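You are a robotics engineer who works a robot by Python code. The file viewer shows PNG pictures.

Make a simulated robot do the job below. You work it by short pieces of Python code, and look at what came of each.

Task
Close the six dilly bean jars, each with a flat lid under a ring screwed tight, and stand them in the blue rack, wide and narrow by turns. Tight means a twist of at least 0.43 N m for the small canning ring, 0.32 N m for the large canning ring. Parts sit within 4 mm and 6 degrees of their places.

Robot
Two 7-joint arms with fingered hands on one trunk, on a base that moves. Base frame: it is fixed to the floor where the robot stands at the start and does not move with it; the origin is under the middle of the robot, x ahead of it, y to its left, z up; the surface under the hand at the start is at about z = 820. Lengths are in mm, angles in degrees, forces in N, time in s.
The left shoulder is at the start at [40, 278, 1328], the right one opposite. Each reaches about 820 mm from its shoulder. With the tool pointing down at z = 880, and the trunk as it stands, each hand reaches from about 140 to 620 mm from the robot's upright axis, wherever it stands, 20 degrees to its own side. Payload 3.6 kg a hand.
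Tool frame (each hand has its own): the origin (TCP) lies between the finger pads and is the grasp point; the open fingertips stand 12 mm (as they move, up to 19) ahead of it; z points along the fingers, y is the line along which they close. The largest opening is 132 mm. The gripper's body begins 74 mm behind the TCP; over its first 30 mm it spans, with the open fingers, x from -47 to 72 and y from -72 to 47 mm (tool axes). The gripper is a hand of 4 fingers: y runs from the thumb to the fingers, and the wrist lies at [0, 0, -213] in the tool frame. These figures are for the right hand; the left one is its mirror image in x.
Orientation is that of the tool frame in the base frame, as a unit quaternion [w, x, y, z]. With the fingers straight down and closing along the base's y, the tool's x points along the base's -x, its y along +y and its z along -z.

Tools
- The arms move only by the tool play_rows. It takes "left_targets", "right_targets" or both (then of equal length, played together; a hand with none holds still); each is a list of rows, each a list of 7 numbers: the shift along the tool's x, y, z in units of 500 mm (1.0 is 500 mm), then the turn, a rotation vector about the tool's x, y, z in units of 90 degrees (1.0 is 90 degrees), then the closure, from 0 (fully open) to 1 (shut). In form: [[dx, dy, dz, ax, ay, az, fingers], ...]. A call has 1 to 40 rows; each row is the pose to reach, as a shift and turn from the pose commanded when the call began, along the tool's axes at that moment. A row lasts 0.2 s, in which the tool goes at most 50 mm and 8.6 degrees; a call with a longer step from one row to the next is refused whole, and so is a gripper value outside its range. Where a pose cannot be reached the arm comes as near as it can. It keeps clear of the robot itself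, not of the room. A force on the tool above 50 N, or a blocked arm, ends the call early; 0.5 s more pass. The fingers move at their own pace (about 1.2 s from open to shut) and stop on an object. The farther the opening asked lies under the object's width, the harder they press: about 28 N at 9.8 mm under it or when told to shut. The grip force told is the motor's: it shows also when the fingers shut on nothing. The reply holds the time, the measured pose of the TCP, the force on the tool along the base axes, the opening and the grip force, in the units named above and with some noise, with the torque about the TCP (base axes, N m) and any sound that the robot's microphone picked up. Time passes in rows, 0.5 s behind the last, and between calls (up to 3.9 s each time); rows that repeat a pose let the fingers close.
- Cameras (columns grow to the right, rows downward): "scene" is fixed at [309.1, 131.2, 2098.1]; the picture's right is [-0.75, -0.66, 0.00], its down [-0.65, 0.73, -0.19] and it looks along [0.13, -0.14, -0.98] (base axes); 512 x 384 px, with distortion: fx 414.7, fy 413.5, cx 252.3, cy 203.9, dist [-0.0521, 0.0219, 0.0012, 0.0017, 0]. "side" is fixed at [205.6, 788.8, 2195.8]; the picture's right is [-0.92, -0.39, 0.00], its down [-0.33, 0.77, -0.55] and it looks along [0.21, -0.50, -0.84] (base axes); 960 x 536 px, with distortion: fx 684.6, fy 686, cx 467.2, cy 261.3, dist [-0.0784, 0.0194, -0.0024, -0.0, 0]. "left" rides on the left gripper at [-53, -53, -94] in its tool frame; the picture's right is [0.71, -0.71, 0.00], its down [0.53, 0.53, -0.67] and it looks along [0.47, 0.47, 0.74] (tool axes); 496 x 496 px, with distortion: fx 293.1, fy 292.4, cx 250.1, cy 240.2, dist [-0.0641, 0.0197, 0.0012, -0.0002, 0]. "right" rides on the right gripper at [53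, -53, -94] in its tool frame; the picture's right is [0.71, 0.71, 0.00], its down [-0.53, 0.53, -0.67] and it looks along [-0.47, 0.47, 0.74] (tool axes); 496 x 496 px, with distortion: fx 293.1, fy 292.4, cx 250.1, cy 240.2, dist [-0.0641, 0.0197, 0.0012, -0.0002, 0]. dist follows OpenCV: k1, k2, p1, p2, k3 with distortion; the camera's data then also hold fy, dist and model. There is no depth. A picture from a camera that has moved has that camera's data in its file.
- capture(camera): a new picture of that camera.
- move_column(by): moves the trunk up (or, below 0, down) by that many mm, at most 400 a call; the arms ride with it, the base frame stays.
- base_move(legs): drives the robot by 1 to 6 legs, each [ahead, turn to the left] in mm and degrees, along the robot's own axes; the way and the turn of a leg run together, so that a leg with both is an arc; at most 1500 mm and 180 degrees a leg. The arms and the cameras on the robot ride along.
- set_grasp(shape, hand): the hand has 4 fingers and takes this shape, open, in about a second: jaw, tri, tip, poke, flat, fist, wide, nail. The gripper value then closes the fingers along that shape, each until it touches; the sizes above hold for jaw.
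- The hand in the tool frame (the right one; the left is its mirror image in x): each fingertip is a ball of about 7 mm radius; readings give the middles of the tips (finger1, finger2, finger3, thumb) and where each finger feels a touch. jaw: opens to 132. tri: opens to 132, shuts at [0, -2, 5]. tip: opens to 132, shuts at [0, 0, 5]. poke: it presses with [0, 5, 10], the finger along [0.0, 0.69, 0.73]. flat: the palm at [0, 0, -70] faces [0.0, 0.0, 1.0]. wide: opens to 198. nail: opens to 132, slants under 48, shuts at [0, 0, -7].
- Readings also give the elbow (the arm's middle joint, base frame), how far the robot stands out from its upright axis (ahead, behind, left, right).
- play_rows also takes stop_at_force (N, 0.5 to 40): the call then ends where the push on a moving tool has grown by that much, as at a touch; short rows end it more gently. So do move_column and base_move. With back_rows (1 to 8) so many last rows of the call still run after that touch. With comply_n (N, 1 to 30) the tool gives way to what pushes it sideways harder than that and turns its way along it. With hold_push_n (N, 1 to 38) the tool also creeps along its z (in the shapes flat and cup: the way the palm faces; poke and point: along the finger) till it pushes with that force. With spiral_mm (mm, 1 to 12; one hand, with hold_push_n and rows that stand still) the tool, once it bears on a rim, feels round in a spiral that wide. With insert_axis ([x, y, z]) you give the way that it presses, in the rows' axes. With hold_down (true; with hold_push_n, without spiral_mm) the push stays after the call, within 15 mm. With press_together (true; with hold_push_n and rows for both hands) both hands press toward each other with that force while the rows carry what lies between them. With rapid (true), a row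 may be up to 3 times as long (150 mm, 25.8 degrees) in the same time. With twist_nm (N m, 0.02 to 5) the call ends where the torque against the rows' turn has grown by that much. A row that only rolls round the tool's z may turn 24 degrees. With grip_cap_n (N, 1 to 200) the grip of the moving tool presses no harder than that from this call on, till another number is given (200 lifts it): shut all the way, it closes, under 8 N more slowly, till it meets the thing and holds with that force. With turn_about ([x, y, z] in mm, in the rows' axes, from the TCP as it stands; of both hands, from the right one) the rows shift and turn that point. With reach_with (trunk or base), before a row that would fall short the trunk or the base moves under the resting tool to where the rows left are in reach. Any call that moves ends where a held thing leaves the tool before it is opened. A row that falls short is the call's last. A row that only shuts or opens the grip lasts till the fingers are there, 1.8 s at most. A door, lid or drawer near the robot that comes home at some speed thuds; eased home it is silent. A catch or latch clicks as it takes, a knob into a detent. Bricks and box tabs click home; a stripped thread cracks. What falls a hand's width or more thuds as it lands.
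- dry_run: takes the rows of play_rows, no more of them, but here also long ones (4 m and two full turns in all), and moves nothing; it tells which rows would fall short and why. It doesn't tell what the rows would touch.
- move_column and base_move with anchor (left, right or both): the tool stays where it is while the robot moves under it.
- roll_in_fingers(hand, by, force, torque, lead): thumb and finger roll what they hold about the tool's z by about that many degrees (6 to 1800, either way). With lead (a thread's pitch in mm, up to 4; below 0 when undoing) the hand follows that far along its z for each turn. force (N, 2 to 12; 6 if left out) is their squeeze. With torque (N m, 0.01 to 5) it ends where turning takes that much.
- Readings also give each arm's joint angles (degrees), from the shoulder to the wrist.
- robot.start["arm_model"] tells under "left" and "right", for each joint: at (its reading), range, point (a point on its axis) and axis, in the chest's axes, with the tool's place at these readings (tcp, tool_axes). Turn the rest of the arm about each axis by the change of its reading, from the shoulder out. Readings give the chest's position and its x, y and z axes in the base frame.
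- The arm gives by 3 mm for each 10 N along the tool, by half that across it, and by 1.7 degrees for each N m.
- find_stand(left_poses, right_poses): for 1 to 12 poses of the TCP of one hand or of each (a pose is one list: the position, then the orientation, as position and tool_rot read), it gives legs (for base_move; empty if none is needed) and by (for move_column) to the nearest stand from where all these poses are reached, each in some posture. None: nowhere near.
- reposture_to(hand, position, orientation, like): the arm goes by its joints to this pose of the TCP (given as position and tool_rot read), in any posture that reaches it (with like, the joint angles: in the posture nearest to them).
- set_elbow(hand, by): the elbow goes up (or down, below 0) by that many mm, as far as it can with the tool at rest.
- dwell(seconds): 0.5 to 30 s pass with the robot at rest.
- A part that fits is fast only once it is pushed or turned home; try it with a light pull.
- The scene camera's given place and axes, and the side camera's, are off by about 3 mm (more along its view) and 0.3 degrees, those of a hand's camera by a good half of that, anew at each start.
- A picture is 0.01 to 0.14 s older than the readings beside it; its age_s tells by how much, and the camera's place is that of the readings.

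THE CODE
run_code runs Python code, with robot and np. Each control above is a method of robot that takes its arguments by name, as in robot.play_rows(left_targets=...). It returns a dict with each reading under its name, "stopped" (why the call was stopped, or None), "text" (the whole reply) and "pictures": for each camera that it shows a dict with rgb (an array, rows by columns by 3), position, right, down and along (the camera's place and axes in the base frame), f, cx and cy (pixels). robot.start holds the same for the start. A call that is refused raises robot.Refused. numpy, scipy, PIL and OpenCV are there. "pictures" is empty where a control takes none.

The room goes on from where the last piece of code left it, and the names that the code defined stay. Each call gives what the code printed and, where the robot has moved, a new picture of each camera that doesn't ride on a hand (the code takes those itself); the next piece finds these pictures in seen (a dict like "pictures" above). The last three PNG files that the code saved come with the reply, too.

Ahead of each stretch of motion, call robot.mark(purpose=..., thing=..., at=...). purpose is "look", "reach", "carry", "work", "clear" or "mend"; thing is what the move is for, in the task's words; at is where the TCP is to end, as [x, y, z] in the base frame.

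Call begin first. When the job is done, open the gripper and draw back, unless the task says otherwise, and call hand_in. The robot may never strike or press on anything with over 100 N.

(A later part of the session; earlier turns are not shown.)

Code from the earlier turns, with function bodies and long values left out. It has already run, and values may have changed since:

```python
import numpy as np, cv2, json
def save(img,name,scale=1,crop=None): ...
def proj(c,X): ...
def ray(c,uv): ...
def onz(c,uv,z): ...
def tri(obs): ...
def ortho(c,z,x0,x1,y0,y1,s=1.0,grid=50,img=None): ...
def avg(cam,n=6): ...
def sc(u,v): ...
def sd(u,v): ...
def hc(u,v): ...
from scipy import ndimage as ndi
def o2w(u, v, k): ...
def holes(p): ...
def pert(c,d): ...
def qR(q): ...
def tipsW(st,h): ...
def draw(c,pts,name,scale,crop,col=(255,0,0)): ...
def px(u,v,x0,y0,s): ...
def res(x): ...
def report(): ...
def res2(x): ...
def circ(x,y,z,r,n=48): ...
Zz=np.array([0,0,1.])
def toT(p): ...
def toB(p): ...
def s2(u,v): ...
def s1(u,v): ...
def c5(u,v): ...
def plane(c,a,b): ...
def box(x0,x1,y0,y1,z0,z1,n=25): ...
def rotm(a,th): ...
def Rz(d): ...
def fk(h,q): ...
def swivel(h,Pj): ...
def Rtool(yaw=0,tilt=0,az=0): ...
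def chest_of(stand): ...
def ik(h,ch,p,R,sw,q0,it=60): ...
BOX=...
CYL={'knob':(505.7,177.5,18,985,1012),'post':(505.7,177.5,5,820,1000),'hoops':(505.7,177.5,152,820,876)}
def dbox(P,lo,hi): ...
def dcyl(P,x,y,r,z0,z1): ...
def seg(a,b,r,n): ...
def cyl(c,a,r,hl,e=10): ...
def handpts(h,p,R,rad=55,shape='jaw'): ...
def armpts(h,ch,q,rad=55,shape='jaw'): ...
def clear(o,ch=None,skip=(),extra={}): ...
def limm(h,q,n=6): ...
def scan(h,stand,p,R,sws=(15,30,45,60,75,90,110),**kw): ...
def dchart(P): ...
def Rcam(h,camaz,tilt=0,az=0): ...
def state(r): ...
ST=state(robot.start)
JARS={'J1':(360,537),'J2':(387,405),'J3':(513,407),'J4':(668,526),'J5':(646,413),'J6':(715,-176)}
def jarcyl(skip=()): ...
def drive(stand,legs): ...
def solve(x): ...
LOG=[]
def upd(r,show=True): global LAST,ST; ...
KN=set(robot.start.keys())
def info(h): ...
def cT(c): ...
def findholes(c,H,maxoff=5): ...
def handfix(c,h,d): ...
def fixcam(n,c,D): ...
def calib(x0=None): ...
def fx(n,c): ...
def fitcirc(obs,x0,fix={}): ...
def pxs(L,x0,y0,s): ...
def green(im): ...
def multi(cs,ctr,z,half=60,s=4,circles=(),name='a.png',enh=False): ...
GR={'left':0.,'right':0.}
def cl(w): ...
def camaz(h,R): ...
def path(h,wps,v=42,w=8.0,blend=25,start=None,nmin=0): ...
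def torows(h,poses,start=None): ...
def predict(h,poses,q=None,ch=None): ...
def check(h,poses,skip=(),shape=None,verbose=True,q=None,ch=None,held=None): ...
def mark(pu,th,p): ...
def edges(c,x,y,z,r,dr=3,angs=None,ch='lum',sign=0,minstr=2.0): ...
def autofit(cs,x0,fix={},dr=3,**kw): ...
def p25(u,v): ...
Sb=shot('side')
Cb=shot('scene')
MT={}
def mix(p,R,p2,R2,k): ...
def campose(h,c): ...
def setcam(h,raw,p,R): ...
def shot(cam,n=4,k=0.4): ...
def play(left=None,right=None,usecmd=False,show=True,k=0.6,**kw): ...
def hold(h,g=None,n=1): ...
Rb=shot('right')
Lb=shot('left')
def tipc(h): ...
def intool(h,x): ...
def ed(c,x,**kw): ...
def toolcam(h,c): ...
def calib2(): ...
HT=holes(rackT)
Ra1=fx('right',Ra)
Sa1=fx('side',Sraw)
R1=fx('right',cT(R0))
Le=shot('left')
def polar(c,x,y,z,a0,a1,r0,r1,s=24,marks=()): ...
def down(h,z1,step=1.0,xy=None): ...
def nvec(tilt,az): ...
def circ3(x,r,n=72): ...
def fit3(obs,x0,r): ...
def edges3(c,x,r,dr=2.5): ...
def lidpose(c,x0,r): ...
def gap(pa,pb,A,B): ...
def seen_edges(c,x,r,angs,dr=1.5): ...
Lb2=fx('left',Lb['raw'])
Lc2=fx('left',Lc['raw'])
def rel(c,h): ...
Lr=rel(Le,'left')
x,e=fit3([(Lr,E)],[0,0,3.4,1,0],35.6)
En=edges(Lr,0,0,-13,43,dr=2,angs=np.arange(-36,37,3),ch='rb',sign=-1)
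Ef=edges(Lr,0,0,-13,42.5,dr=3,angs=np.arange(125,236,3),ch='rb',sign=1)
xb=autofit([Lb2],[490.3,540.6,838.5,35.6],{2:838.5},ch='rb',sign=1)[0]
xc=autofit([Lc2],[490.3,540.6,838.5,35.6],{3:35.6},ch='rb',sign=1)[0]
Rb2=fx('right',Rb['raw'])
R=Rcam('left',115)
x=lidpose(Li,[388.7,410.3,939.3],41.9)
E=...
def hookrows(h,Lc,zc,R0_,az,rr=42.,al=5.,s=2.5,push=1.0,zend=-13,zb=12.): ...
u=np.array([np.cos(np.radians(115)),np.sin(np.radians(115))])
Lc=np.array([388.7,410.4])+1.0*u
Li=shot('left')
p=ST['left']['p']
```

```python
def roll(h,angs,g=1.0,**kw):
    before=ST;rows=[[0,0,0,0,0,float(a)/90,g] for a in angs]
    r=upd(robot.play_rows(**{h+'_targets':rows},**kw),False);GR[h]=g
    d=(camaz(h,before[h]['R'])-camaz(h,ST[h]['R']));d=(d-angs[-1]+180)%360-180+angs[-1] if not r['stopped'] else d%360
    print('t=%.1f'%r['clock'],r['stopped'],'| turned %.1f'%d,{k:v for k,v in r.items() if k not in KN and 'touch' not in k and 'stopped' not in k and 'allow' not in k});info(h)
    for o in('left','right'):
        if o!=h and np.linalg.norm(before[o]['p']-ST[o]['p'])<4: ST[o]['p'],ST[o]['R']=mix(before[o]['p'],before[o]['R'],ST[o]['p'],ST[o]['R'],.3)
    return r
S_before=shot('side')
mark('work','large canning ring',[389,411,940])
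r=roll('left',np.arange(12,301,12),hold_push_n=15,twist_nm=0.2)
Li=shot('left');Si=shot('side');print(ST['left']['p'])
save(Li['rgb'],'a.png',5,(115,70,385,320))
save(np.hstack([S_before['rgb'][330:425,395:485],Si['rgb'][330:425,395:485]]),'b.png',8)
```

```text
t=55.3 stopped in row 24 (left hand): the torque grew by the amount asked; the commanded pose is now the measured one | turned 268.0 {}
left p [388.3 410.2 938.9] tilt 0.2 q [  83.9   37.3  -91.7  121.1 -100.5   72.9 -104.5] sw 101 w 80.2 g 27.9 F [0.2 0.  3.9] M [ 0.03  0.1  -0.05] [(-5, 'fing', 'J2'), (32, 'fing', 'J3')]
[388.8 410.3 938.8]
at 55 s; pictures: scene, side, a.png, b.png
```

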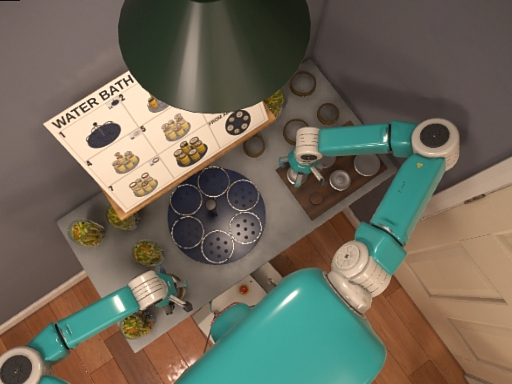

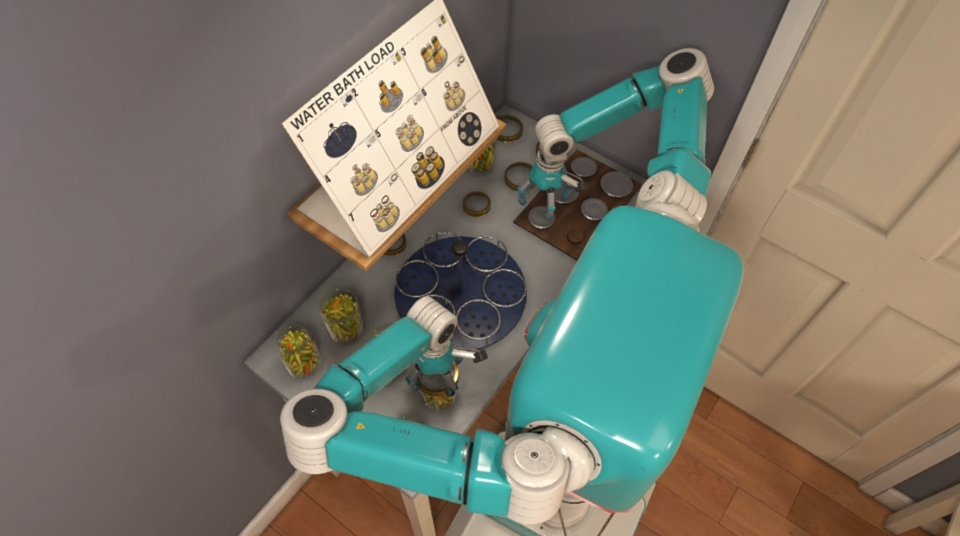

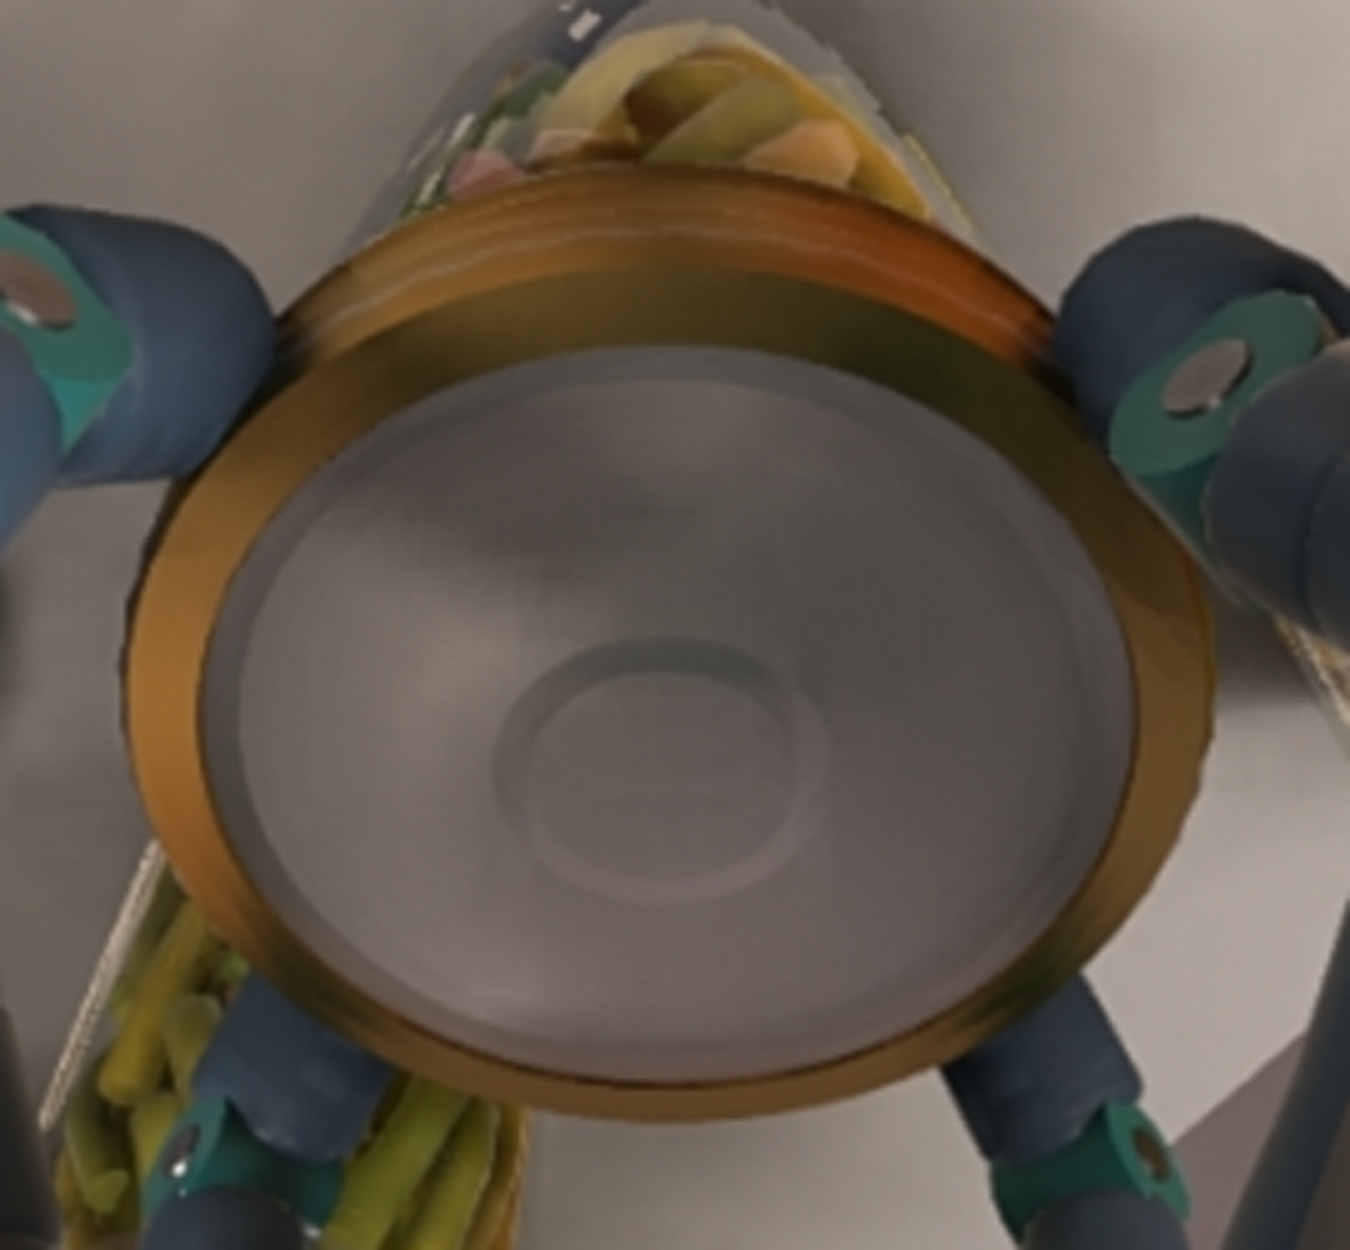

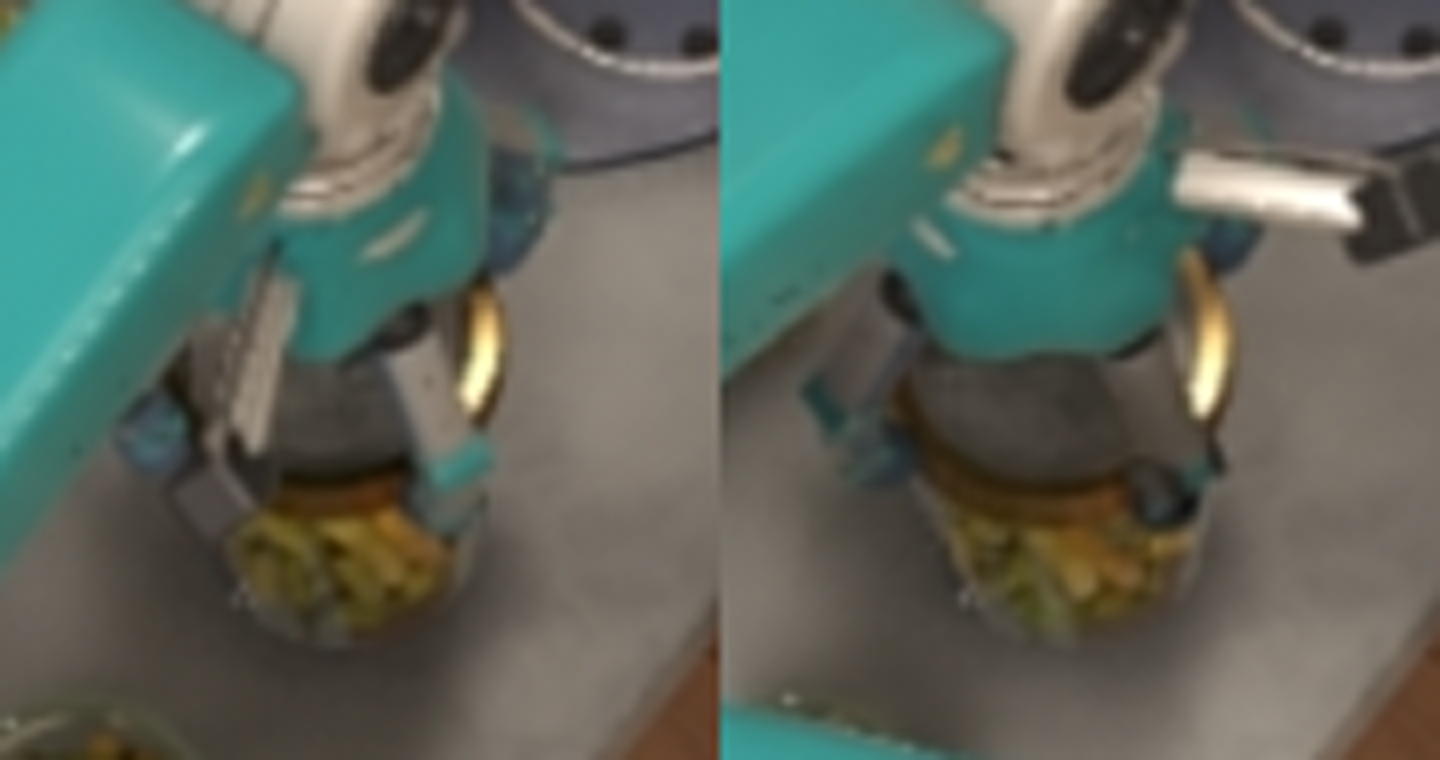

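```python
S_before=Si;L_before=Li
r=roll('left',np.r_[0,0,0,np.arange(2,45,2)],hold_push_n=30,twist_nm=0.55)
Li=shot('left');Si=shot('side');print(ST['left']['p'])
save(Li['rgb'],'a.png',5,(115,50,385,320))
save(np.hstack([S_before['rgb'][330:425,395:485],Si['rgb'][330:425,395:485]]),'b.png',8)
```

```text
t=62.6 stopped in row 18 (left hand): the torque grew by the amount asked; the commanded pose is now the measured one | turned 26.1 {}
left p [391.7 408.9 937.8] tilt 0.0 q [  85.6   36.8  -93.5  120.6 -100.1   71.1 -130.2] sw 103 w 79.7 g 27.8 F [-0.   2.1  7.6] M [0.01 0.03 0.04] [(-7, 'fing', 'J2'), (46, 'fing', 'J3')]
[391.1 408.6 937.6]
at 63 s; pictures: scene, side, a.png, b.png
```

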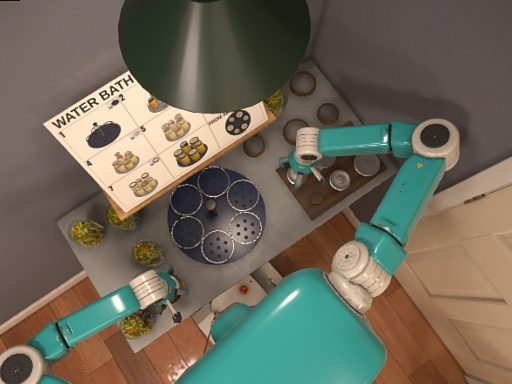

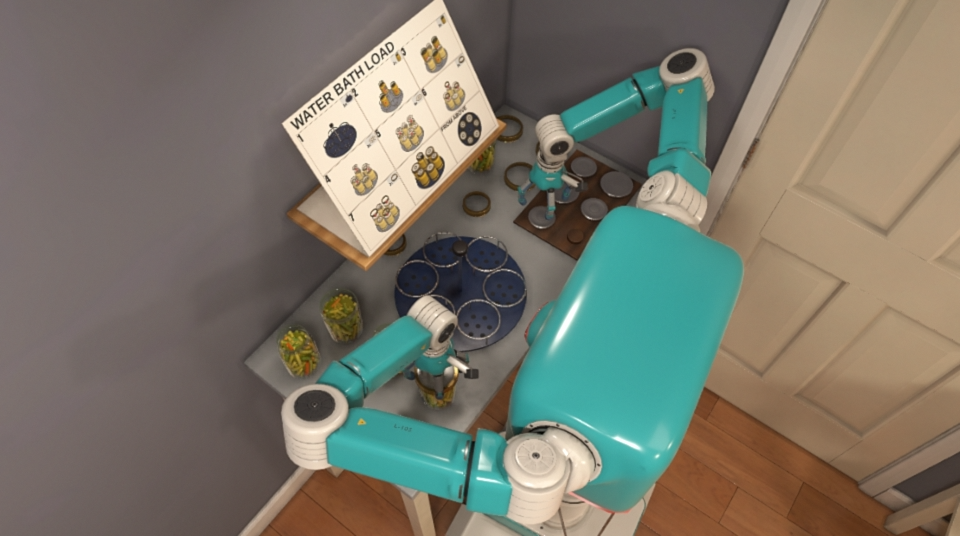

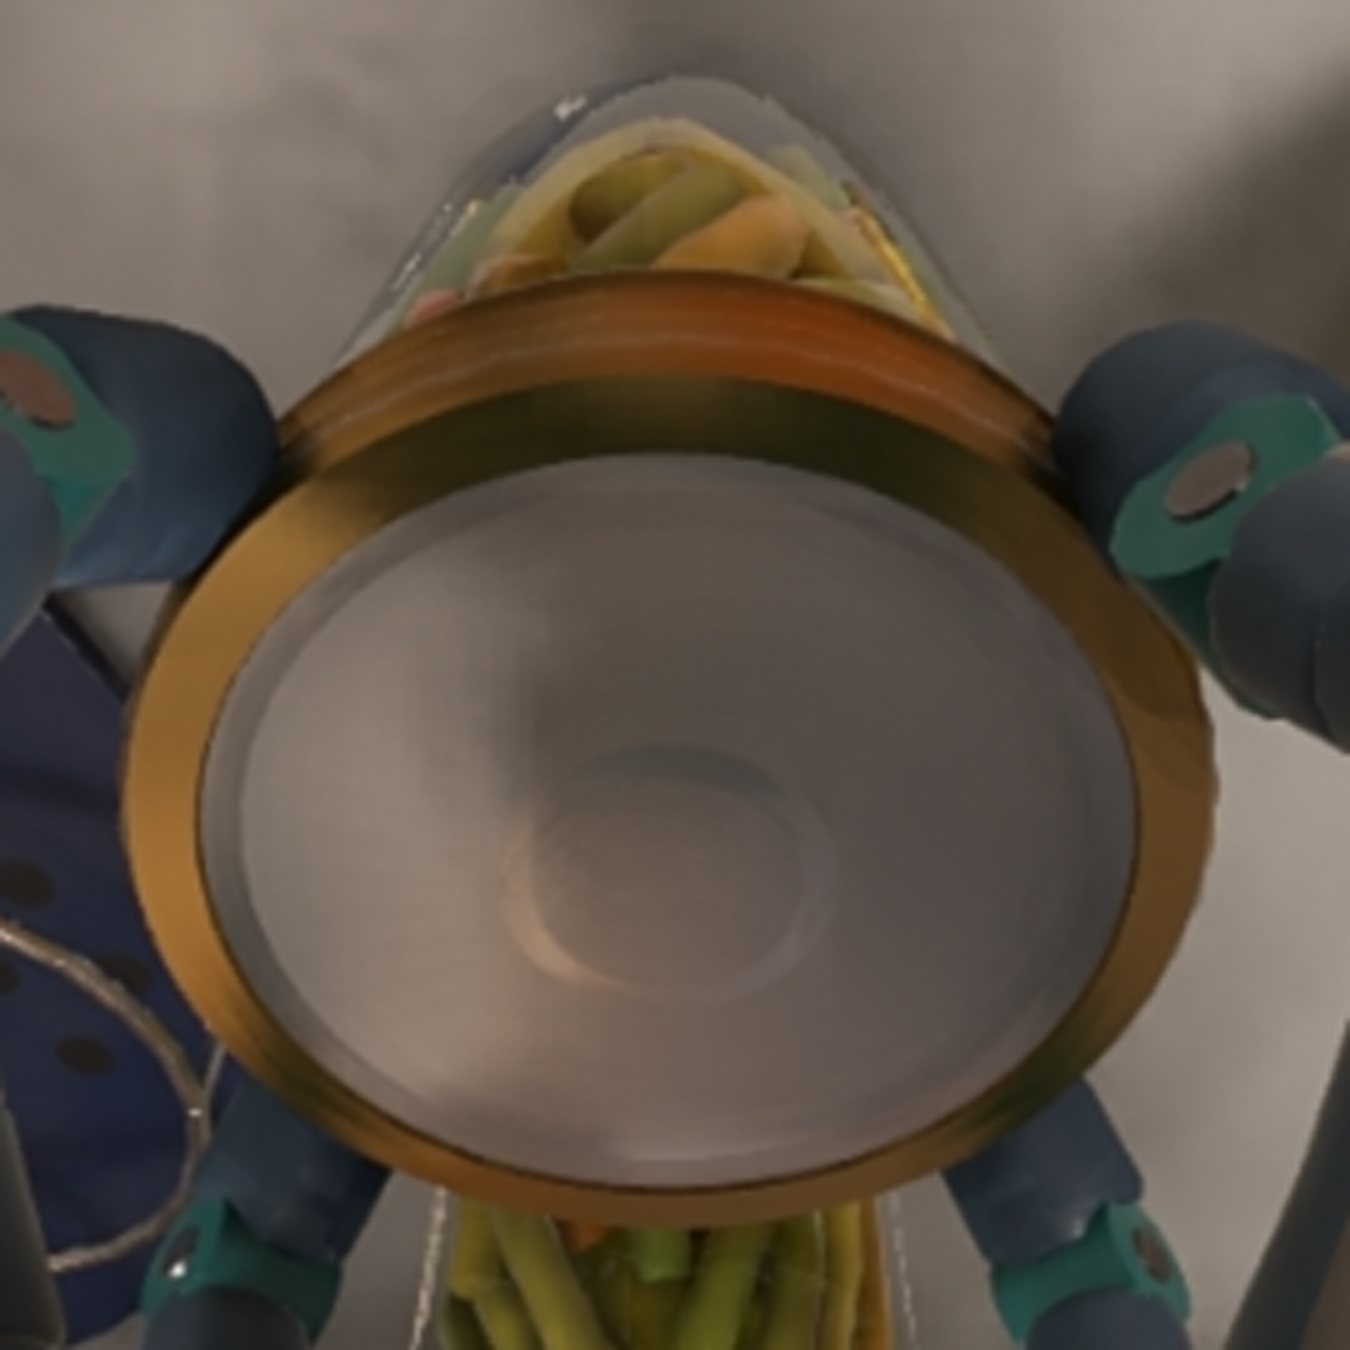

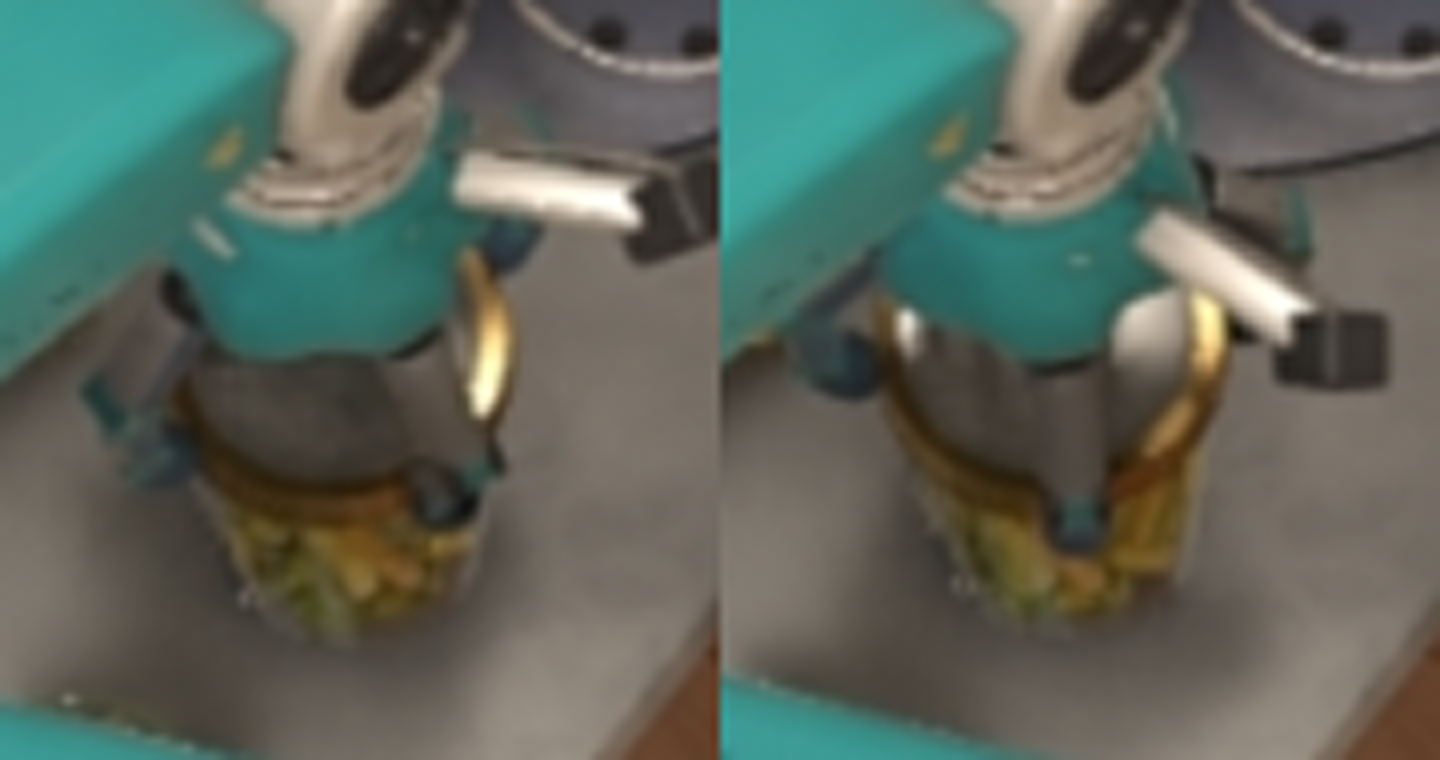

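```python
JARS['J2']=tuple(ST['left']['p'][:2])
PL=dict(zip('AFEDCB',HT[::7,:2]));print(PL)
def hoopfit(cs,x,y):
    x0=np.array([x,y,872,48.])
    for dr in(7,2.5):
        ob=[]
        for c in cs:
            f=c['rgb'].astype(float);img=f[...,0]-0.3*f[...,2];E=[]
            for a in np.radians(np.arange(0,360,8)):
                rr=np.arange(x0[3]-dr,x0[3]+dr,.1);uv=proj(c,np.stack([x0[0]+rr*np.cos(a),x0[1]+rr*np.sin(a),np.full(len(rr),x0[2])],1))
                pr=ndi.gaussian_filter1d(ndi.map_coordinates(img,[uv[:,1],uv[:,0]],order=1,mode='nearest'),5);i=np.argmax(pr)
                if 5<i<len(rr)-5 and pr[i]-max(pr[0],pr[-1])>10:E.append(uv[i])
            if len(E)>4: ob.append((c,np.array(E)))
        x0,e=fitcirc(ob,x0)
    return x0,[len(o[1]) for o in ob],np.median(abs(e))
Sb2=fx('side',Sb['raw']);Cb2=fx('scene',Cb['raw'])
for k in 'DEAB': print(k,hoopfit([Ra1,R1,Sb2,Cb2],*PL[k]))
print('knob',tri([(Ra1,hc(268,455)),(R1,px(505,1008,125,185,6)),(Cb2,sc(684,657)),(Sa1,px(720,405,340,180,6))]))
print('shelf under-edge',tri([(Ra1,hc(25,712)),(Ra1,hc(25,712))])[0] if 0 else '')
```

```text
{'A': array([592. , 229.7]), 'F': array([504.6, 279.9]), 'E': array([417.5, 229.2]), 'D': array([417.8, 128.4]), 'C': array([505.2,  78.3]), 'B': array([592.3, 128.9])}
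D (array([417.5, 128.9, 863. ,  47.8]), [45, 16, 23, 24], np.float64(0.2))
E (array([416.9, 229.6, 863.5,  47.7]), [45, 7, 38, 27], np.float64(0.2))
A (array([591. , 230. , 863.4,  47.6]), [23, 16, 22], np.float64(0.2))
B (array([592.2, 129.3, 862.9,  48.2]), [15, 8, 18], np.float64(0.2))
knob (array([ 504.7,  179.2, 1008.3]), [array([-0.8, -0.2]), array([ 0.3, -0.4]), array([-0.3,  0.3]), array([ 0.1, -0.4])])
shelf under-edge
at 63 s; pictures: none, as the robot has not moved
```

```python
CYL.clear();CYL.update({'knob':(504.8,179.1,17,985,1009),'post':(504.8,179.1,5,820,1000),'plate':(504.8,179.1,152,820,830)})
BOX['table']=([298,-385,740],[779,607,822]);BOX['board']=([323,-357,820],[522,-58,827])
def dhoops(P):
    return np.min([np.hypot(np.hypot(P[:,0]-x,P[:,1]-y)-47.7,P[:,2]-863.2)-1.6 for x,y in PL.values()],0)
JH={'J1':124,'J3':124,'J4':124,'J2':116,'J5':116,'J6':116};JZ={k:822 for k in JH}
def jarcyl(skip=()): return {k:(*v,43 if JH[k]<120 else 40,JZ[k],JZ[k]+JH[k]+4) for k,v in JARS.items() if k not in skip}
def clear(o,ch=None,skip=(),extra={}):
    out=[]
    for k,S in o.items():
        P=S[:,:3];r=S[:,3]
        ds={n:dbox(P,*b) for n,b in BOX.items()};ds.update({n:dcyl(P,*b) for n,b in {**CYL,**extra}.items()});ds['chart']=dchart(P);ds['hoops']=dhoops(P)
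        if ch is not None and k not in('upper',):
            Q=(P-ch[0])@ch[1];ds['chest']=dbox(Q,[-90,-175,-190],[85,175,90])-28;ds['head']=dbox(Q,[90,-35,-50],[140,35,20])-30
        for n,d in ds.items():
            if (k,n) in skip or n in skip or(k=='held' and n in('table','plate')):continue
            out.append(((d-r).min(),k,n))
    out.sort();return out
def Rpinch(th,az,flip=False):
    """fingers lean by th toward azimuth az, closing line level; flip: tool x on the upper side"""
    return Rtool(az+(180 if flip else 0),th,az)
def tryp(h,p,R,q0,skip,rad=55):
    pr=predict(h,[(p,R,0)]*3,q=q0);q,e=pr[-1];c=clear(armpts(h,ST['ch'],q,rad,'tip'),ST['ch'],skip=skip,extra=jarcyl(skip))
    return q,f"{c[0][0]:.0f}({c[0][1][:4]}-{c[0][2]}) lim{limm(h,q,7):.0f} sw{swivel(h,fk(h,q)[2]):.0f} q7={q[6]:.0f}"+(' FAIL' if e>2e-3 else '')
def via(h,p,R,q0=None,start=None,n=None):
    return predict(h,path(h,[(p,R,None)],start=start,v=50,w=12),q=q0)[-1][0]
W=np.r_[JARS['J2'],933.5];pA=np.r_[PL['A'],985]
for flip in(False,True):
  for th in(42,50):
    for az in(-90,-65,-40,-20):
        R=Rpinch(th,az,flip);q=via('left',W,R);q,s1_=tryp('left',W,R,q,('J2',))
        print('pick',flip,th,az,'cam up' if (R@MT['left'][0])[2]>60 else 'cam low',s1_)
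    for az in(-45,-35,-25,-15):
        R2=Rpinch(th,az,flip);q2=via('left',pA,R2,q,(W,R));q2,s1_=tryp('left',pA,R2,q2,('J2',));_,s2_=tryp('left',pA-[0,0,44],R2,q2,('J2',))
        print('   A',az,s1_,'|',s2_)
```

```text
pick False 42 -90 cam up 11(fing-J1) lim21 sw95 q7=-123
pick False 42 -65 cam up 10(fing-J1) lim10 sw88 q7=-71
pick False 42 -40 cam up 29(body-J1) lim3 sw75 q7=-37
pick False 42 -20 cam up 34(wris-chest) lim-5 sw118 q7=33
   A -45 16(body-shelf) lim27 sw141 q7=-1 | 18(fing-hoops) lim25 sw135 q7=-1
   A -35 17(cam-shelf) lim34 sw130 q7=-2 | 22(fing-knob) lim27 sw127 q7=1
   A -25 12(cam-shelf) lim34 sw123 q7=2 | 20(body-knob) lim28 sw122 q7=5
   A -15 5(cam-shelf) lim32 sw120 q7=8 | 9(body-knob) lim28 sw119 q7=11
pick False 50 -90 cam up 8(body-J1) lim24 sw94 q7=-138
pick False 50 -65 cam up 7(body-J1) lim11 sw86 q7=-75
pick False 50 -40 cam up 20(body-J1) lim3 sw40 q7=-74
pick False 50 -20 cam up 19(wris-chest) lim-17 sw120 q7=38
   A -45 19(fing-knob) lim10 sw127 q7=7 | 7(fing-hoops) lim4 sw123 q7=7
   A -35 16(fing-knob) lim8 sw140 q7=30 | 12(fing-hoops) lim3 sw137 q7=30
   A -25 17(fing-knob) lim17 sw136 q7=27 | 12(fing-hoops) lim12 sw134 q7=29
   A -15 17(body-knob) lim23 sw128 q7=24 | 7(fing-hoops) lim18 sw126 q7=26
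pick True 42 -90 cam low 11(fing-J1) lim-22 sw134 q7=-193
pick True 42 -65 cam low 2(cam-J1) lim-19 sw124 q7=-191
pick True 42 -40 cam low 2(cam-J1) lim-34 sw86 q7=-206
pick True 42 -20 cam low 16(cam-J1) lim-5 sw118 q7=-147
   A -45 16(body-shelf) lim4 sw147 q7=-168 | 18(fing-hoops) lim3 sw142 q7=-169
   A -35 18(fing-knob) lim1 sw141 q7=-171 | 22(fing-knob) lim3 sw137 q7=-169
   A -25 20(fing-knob) lim3 sw135 q7=-169 | 20(body-knob) lim5 sw133 q7=-167
   A -15 23(body-knob) lim3 sw125 q7=-169 | 9(body-knob) lim5 sw124 q7=-167
pick True 50 -90 cam low 8(body-J1) lim-28 sw126 q7=-200
pick True 50 -65 cam low -14(cam-J1) lim-35 sw111 q7=-207
pick True 50 -40 cam low -14(cam-J1) lim-68 sw53 q7=-240
pick True 50 -20 cam low 12(cam-J1) lim-8 sw177 q7=-87
   A -45 19(fing-knob) lim-15 sw150 q7=-129 | 7(fing-hoops) lim-15 sw144 q7=-135
   A -35 16(fing-knob) lim-0 sw154 q7=-131 | 12(fing-hoops) lim-0 sw144 q7=-140
   A -25 17(fing-knob) lim2 sw180 q7=-101 | 12(fing-hoops) lim2 sw178 q7=-101
   A -15 17(body-knob) lim5 sw-176 q7=-107 | 7(fing-hoops) lim3 sw-178 q7=-106
at 63 s; pictures: none, as the robot has not moved
```

```python
def shape(h,s):
    before=ST;r=upd(robot.set_grasp(shape=s,hand=h));GR[h]=0.
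    for o in('left','right'):
        if np.linalg.norm(before[o]['p']-ST[o]['p'])<3: ST[o]['p'],ST[o]['R']=mix(before[o]['p'],before[o]['R'],ST[o]['p'],ST[o]['R'],.4)
    info(h);print(ST[h]['tips'])
def pinchpose(xy,z,th,az): R=Rpinch(th,az);return np.r_[xy,z]-5*R[:,2],R
p=ST['left']['p'];pg,Rg_=pinchpose(JARS['J2'],933.3,44,-45)
g0=GR['left'];GR['left']=0.
pl=path('left',[(p+[0,0,35],Rcam('left',-170),None),(p+[-5,5,45],Rtool(-60,22,-45),None),(pg-22*Rg_[:,2],Rg_,cl(112))],v=30,blend=30)
b=check('left',pl,shape='tip',skip=())
GR['left']=g0
print(robot.dry_run(left_targets=torows('left',pl))['text'])
# the way on to place A, from the predicted posture
pa,Ra_=pinchpose(PL['A'],985,44,-37)
pl2=path('left',[(pg,Rg_,None),(pg+[0,0,52],None,None),([450,325,989],Rpinch(44,-42),None),(pa,Ra_,None),(pa-[0,0,44],None,None)],start=pl[-1][:2],v=25,blend=12)
b2=check('left',[(a,b_,cl(82)) for a,b_,_ in pl2],shape='tip',skip=('J2',),q=b[-1][0],held=(41,-115,5))
```

```text
left 15 rows; end q [  -8.1    1.8  -19.1  143.2 -156.1   96.6 -115.6] sw -1 lim 1 err 0.000 [(2, ('fing', 'J1'), 9), (15, ('fing', 'J2'), 14), (22, ('fore', 'chest'), 14), (24, ('fing', 'J3'), 4), (33, ('body', 'J1'), 14)]
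every row is in reach
left fingertips at the last pose, as now bent (base frame): [[488.0, 286.0, 980.0], [511.0, 338.0, 947.0], [454.0, 344.0, 914.0], [430.0, 290.0, 947.0]]
left 16 rows; end q [  40.1   -3.6  -41.    86.4 -163.7   70.8  -76.3] sw 26 lim -1 err 0.000 [(-11, ('fore0', 'chest'), 2), (-9, ('fore', 'chest'), 2), (2, ('held', 'hoops'), 13), (11, ('upper', 'J1'), 11), (13, ('fore0', 'J1'), 10)]
at 63 s; pictures: scene, side
```

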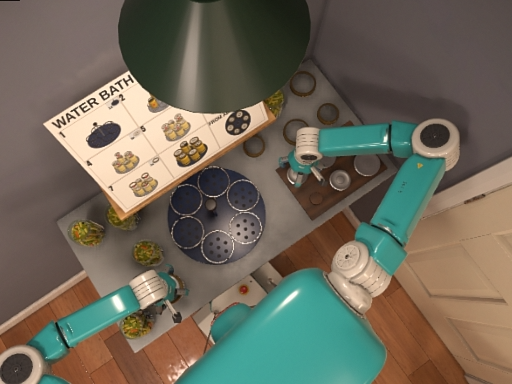

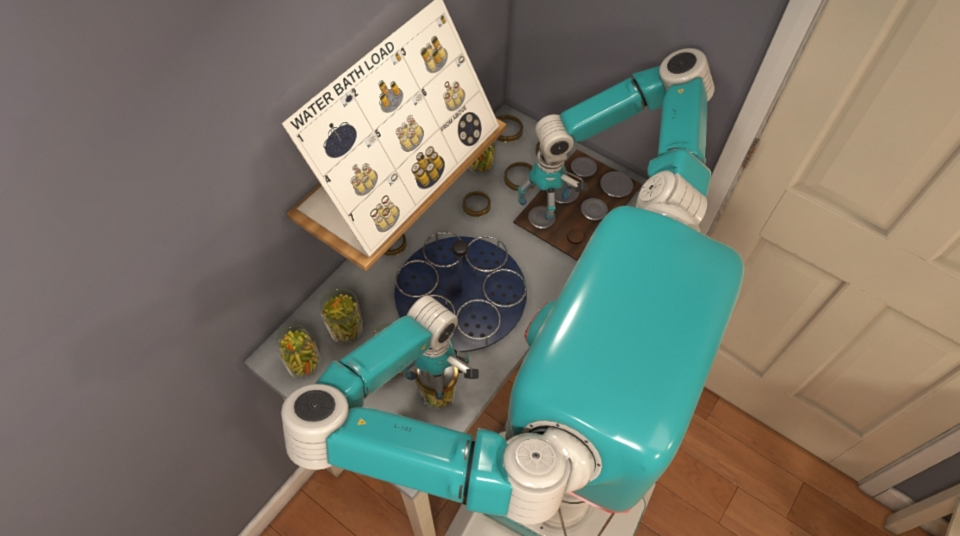

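```python
for s0 in LOG:
    if abs(s0['left']['q'][6]-157.9)<.05: break
print('roll check',predict('left',[(s0['left']['p'],Rz(-a)@s0['left']['R'],1) for a in range(4,269,4)],q=s0['left']['q'])[-1][0])
g0=GR['left'];GR['left']=0.
for az in(-55,-62,-70,-80):
    pg,Rg_=pinchpose(JARS['J2'],933.3,43,az)
    pl=path('left',[(p+[0,0,32],Rcam('left',-172),None),(p+[8,-8,38],Rtool(az-12,20,az),cl(125)),(pg+[2,-3,8],Rg_,cl(108))],v=30,blend=30)
    print(az);b=check('left',pl,shape='tip')
    pa,Ra_=pinchpose(PL['A'],985,43,-37)
    pl2=path('left',[(pg,Rg_,None),(pg+[3,-3,18],None,None),([428,340,989],Rpinch(43,(az-37)/2),None),([505,280,989],Rpinch(43,-39),None),(pa,Ra_,None),(pa-[0,0,44],None,None)],start=pl[-1][:2],v=25,blend=10)
    b2=check('left',[(a,b_,cl(82)) for a,b_,_ in pl2],shape='tip',skip=('J2',),q=b[-1][0],held=(39,-115,5))
GR['left']=g0
```

```text
roll check [  84.3   37.5  -91.3  121.1  -99.9   73.4 -104.7]
-55
left 14 rows; end q [  51.9   58.5  -80.   139.  -148.9   47.2  -48.7] sw 89 lim 5 err 0.000 [(5, ('fing', 'J1'), 8), (11, ('fing', 'J2'), 13), (18, ('fing', 'J3'), 5), (28, ('body', 'J1'), 13), (43, ('body', 'J2'), 13)]
left 15 rows; end q [  67.    14.   -73.9   86.9 -144.1   55.7  -41.2] sw 75 lim 4 err 0.000 [(4, ('held', 'hoops'), 12), (16, ('fing', 'knob'), 10), (22, ('fing', 'J1'), 0), (24, ('fing', 'J3'), 2), (27, ('fing', 'hoops'), 14)]
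-62
left 13 rows; end q [  53.2   60.   -79.8  136.4 -139.4   41.1  -61. ] sw 91 lim 8 err 0.000 [(5, ('fing', 'J1'), 8), (10, ('fing', 'J2'), 12), (14, ('fing', 'J3'), 9), (26, ('body', 'J1'), 12), (43, ('body', 'J2'), 12)]
left 15 rows; end q [  65.5   13.6  -72.1   86.9 -144.8   56.7  -43. ] sw 73 lim 7 err 0.000 [(4, ('held', 'hoops'), 12), (15, ('fing', 'J1'), 0), (16, ('fing', 'knob'), 10), (23, ('fing', 'J3'), 2), (27, ('fing', 'hoops'), 14)]
-70
left 12 rows; end q [  55.7   61.   -80.7  133.1 -126.2   35.8  -77.2] sw 93 lim 11 err 0.000 [(7, ('fing', 'J1'), 8), (10, ('fing', 'J2'), 11), (11, ('fing', 'J3'), 8), (25, ('body', 'J1'), 11), (43, ('body', 'J2'), 11)]
left 15 rows; end q [  64.2   13.1  -70.5   86.8 -145.5   57.6  -44.5] sw 71 lim 9 err 0.000 [(4, ('held', 'hoops'), 12), (10, ('fing', 'J1'), 0), (16, ('fing', 'knob'), 10), (21, ('fing', 'J3'), 1), (27, ('fing', 'hoops'), 14)]
-80
left 11 rows; end q [  58.9   60.9  -81.9  128.3 -106.5   33.1 -100.8] sw 95 lim 15 err 0.000 [(6, ('fing', 'J1'), 10), (9, ('fing', 'J2'), 10), (9, ('fing', 'J3'), 8), (24, ('body', 'J1'), 10), (43, ('body', 'J2'), 10)]
left 15 rows; end q [  63.7   12.9  -69.9   86.8 -145.8   58.   -45.2] sw 70 lim 12 err 0.000 [(4, ('held', 'hoops'), 12), (9, ('fing', 'J1'), 0), (16, ('fing', 'knob'), 10), (20, ('fing', 'J3'), 1), (27, ('fing', 'hoops'), 14)]
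at 63 s; pictures: none, as the robot has not moved
```

```python
mark('clear','wide jar',ST['left']['p'])
shape('left','tip')
p=ST['left']['p'];az=-56
pg,Rg_=pinchpose(JARS['J2'],933.3,43,az)
pl=path('left',[(p+[0,0,34],Rcam('left',-168),None),(p+[0,-14,46],Rtool(az,17,az),cl(122)),(pg+[2,-8,22],Rpinch(40,az),cl(112)),(pg,Rg_,cl(106))],v=30,blend=22)
b=check('left',pl,shape='tip')
```

```text
t=63.6   {}
left p [391.3 408.9 936.8] tilt 0.1 q [  85.4   36.8  -93.7  120.6 -100.5   70.9 -130.5] sw 103 w 126.2 g 0.0 F [-0.7 -1.2  0.3] M [ 0.   -0.02 -0.02] [(16, 'fing', 'J2'), (40, 'fing', 'J1')]
[[-92.1   0.1  -6.5]
 [ -0.1  70.    6.3]
 [ 90.2  -0.2  -4.9]
 [  0.4 -71.4   5.7]]
left 15 rows; end q [  53.6   59.4  -83.7  138.2 -150.7   44.1  -47.7] sw 92 lim 5 err 0.000 [(9, ('fing', 'J2'), 14), (15, ('fing', 'J1'), 14), (19, ('body', 'J1'), 14), (20, ('fing', 'J3'), 5), (40, ('body', 'J2'), 14)]
at 64 s; pictures: scene, side
```

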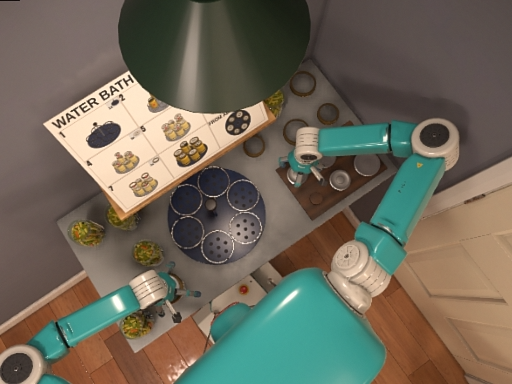

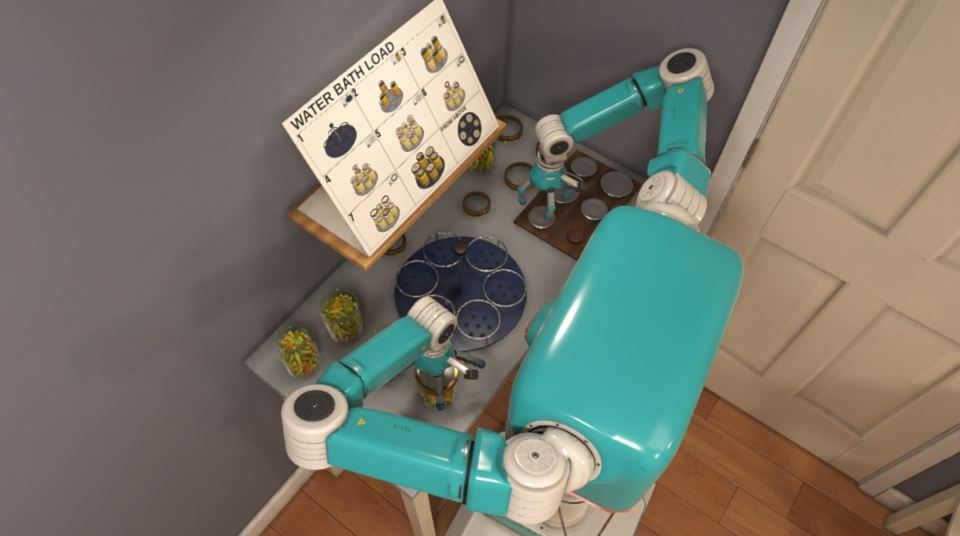

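```python
def ringfit(c,x0,r=35.6,fixz=False,dr=3,**kw):
    return autofit([c],[*x0,r],{2:x0[2],3:r} if fixz else {3:r},dr=dr,ch='rb',sign=1,**kw)
Lj=shot('left');x,n_,e=ringfit(Lj,[391,408.6,941.3]);print(x,n_,e,ST['left']['p'])
JARS['J2']=tuple(x[:2]);p=ST['left']['p']
pg,Rg_=pinchpose(JARS['J2'],933.0,43,az)
mark('reach','wide jar',pg)
pl=path('left',[(p+[0,0,34],Rcam('left',-168),None),(p+[0,-14,46],Rtool(az,17,az),cl(122)),(pg+[2,-8,22],Rpinch(40,az),cl(112)),(pg,Rg_,cl(106))],v=30,blend=22)
r=play(left=pl)
Lj=shot('left');x,n_,e=ringfit(Lj,[*JARS['J2'],941.3]);print(x,n_,e)
T=ST['left']['p']+ST['left']['tips']@ST['left']['R'].T;print(T,(T[1]+T[3])/2)
draw(Lj,circ(*x),'a.png',2.5,(0,0,496,496))
```

```text
[390.2 408.1 944.9  35.6] [60] 0.1 [391.2 408.9 936.6]
t=67.1   {"left joints allow a turn about the tool's z of": [140.0, -300.0]}
   off [ 0.9 -0.1  0.1] left p [388.8 410.9 936.7] tilt 43.1 q [  53.    59.4  -82.4  138.9 -150.1   44.9  -48.4] sw 91 w 104.7 g 0.1 F [ 1.5 -0.2  0.1] M [-0.04 -0.02  0.03] [(7, 'fing', 'J2'), (17, 'fing', 'J1')]
[388.5 411.1 943.3  35.6] [60] 0.1
[[ 424.1  357.7 1004.5]
 [ 439.3  440.1  931.9]
 [ 346.7  474.   877. ]
 [ 341.8  375.1  932.9]] [390.6 407.6 932.4]
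at 67 s; pictures: scene, side, a.png
```

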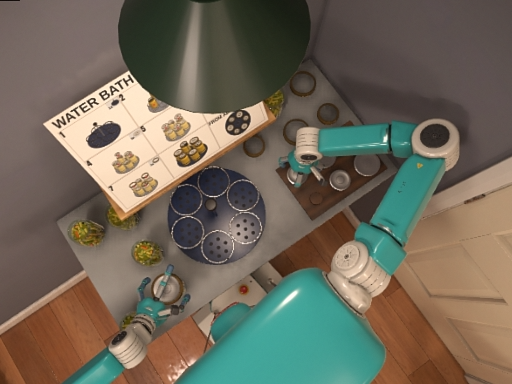

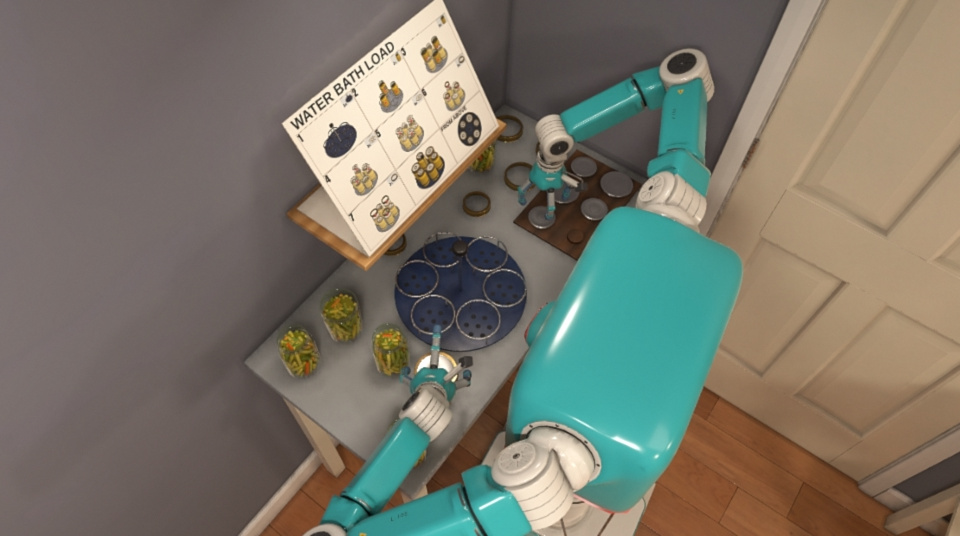

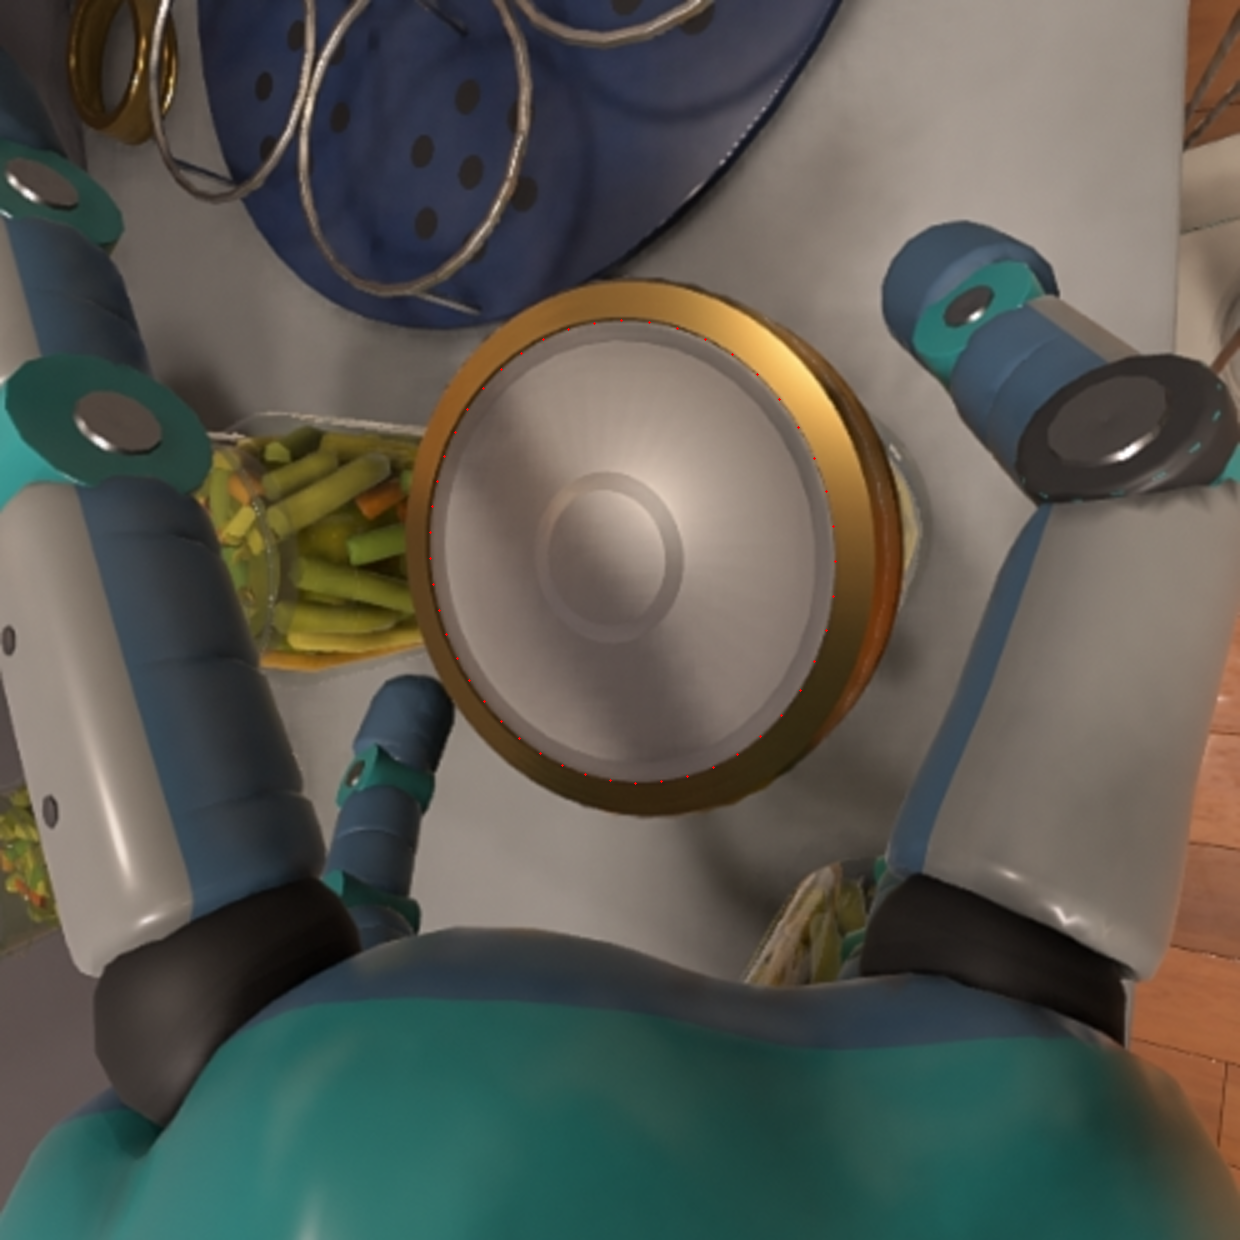

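```python
p=ST['left']['p']+[-1.4,2.5,1.8];R=ST['left']['R']
r=play(left=[(p,R,cl(100)),(p,R,1.)],grip_cap_n=200)
print(ST['left']['tips'])
Lk=shot('left');print(ringfit(Lk,[389,410,943]))
mark('carry','wide jar',[*PL['A'],945])
p=ST['left']['p']
r=play(left=[(p+[1,-1,k],R,1.) for k in(3,8,14,18)])
Ll=shot('left');x,n_,e=ringfit(Ll,[390,409,961]);print(x,n_,e)
E=edges(Ll,*x,dr=2,ch='rb',sign=1);print(fit3([(Ll,E)],[*x[:3],1,0],35.6))
T=ST['left']['p']+ST['left']['tips']@ST['left']['R'].T;print((T[1]+T[3])/2)
draw(Ll,circ(*x),'a.png',2.5,(0,0,496,496))
```

```text
t=69.2   {'left_touch': [None, [0.6, 45.0, 5.1], None, [0.4, -44.2, 5.5]], "left joints allow a turn about the tool's z of": [140.0, -300.0]}
   off [ 0.2 -0.  -0.1] left p [387.2 413.  938.3] tilt 43.1 q [  52.9   60.1  -82.4  139.4 -149.9   44.7  -48.5] sw 91 w 80.9 g 28.5 F [ 0.7  0.6 -0.2] M [-0.    0.04  0.  ] [(-4, 'fing', 'J2'), (15, 'fing', 'J1')]
[[-85.   -0.3   0.7]
 [  0.3  47.3   5.6]
 [ 84.9  -0.6   0. ]
 [ -0.3 -47.1   4.8]]
(array([388.5, 411.6, 944.3,  35.6]), [60], 0.0)
t=70.3   {'left_touch': [None, [0.2, 44.0, 4.7], None, [-0.2, -45.4, 6.1]], "left joints allow a turn about the tool's z of": [150.0, -300.0]}
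   off [ 0.4 -0.2 -0.3] left p [388.6 412.  956.4] tilt 43.0 q [  55.3   61.   -81.1  141.3 -146.8   46.1  -48.1] sw 91 w 86.1 g 28.1 F [-0.5  0.3 -7.7] M [0.07 0.01 0.02] [(6, 'fing', 'J2'), (15, 'fing', 'J1')]
[389.3 410.  961.   35.6] [60] 0.0
(array([389.3, 410. , 960.9,  -0.2,  51.4]), np.float64(0.23825856006939103))
[390.1 408.7 951.9]
at 70 s; pictures: scene, side, a.png
```

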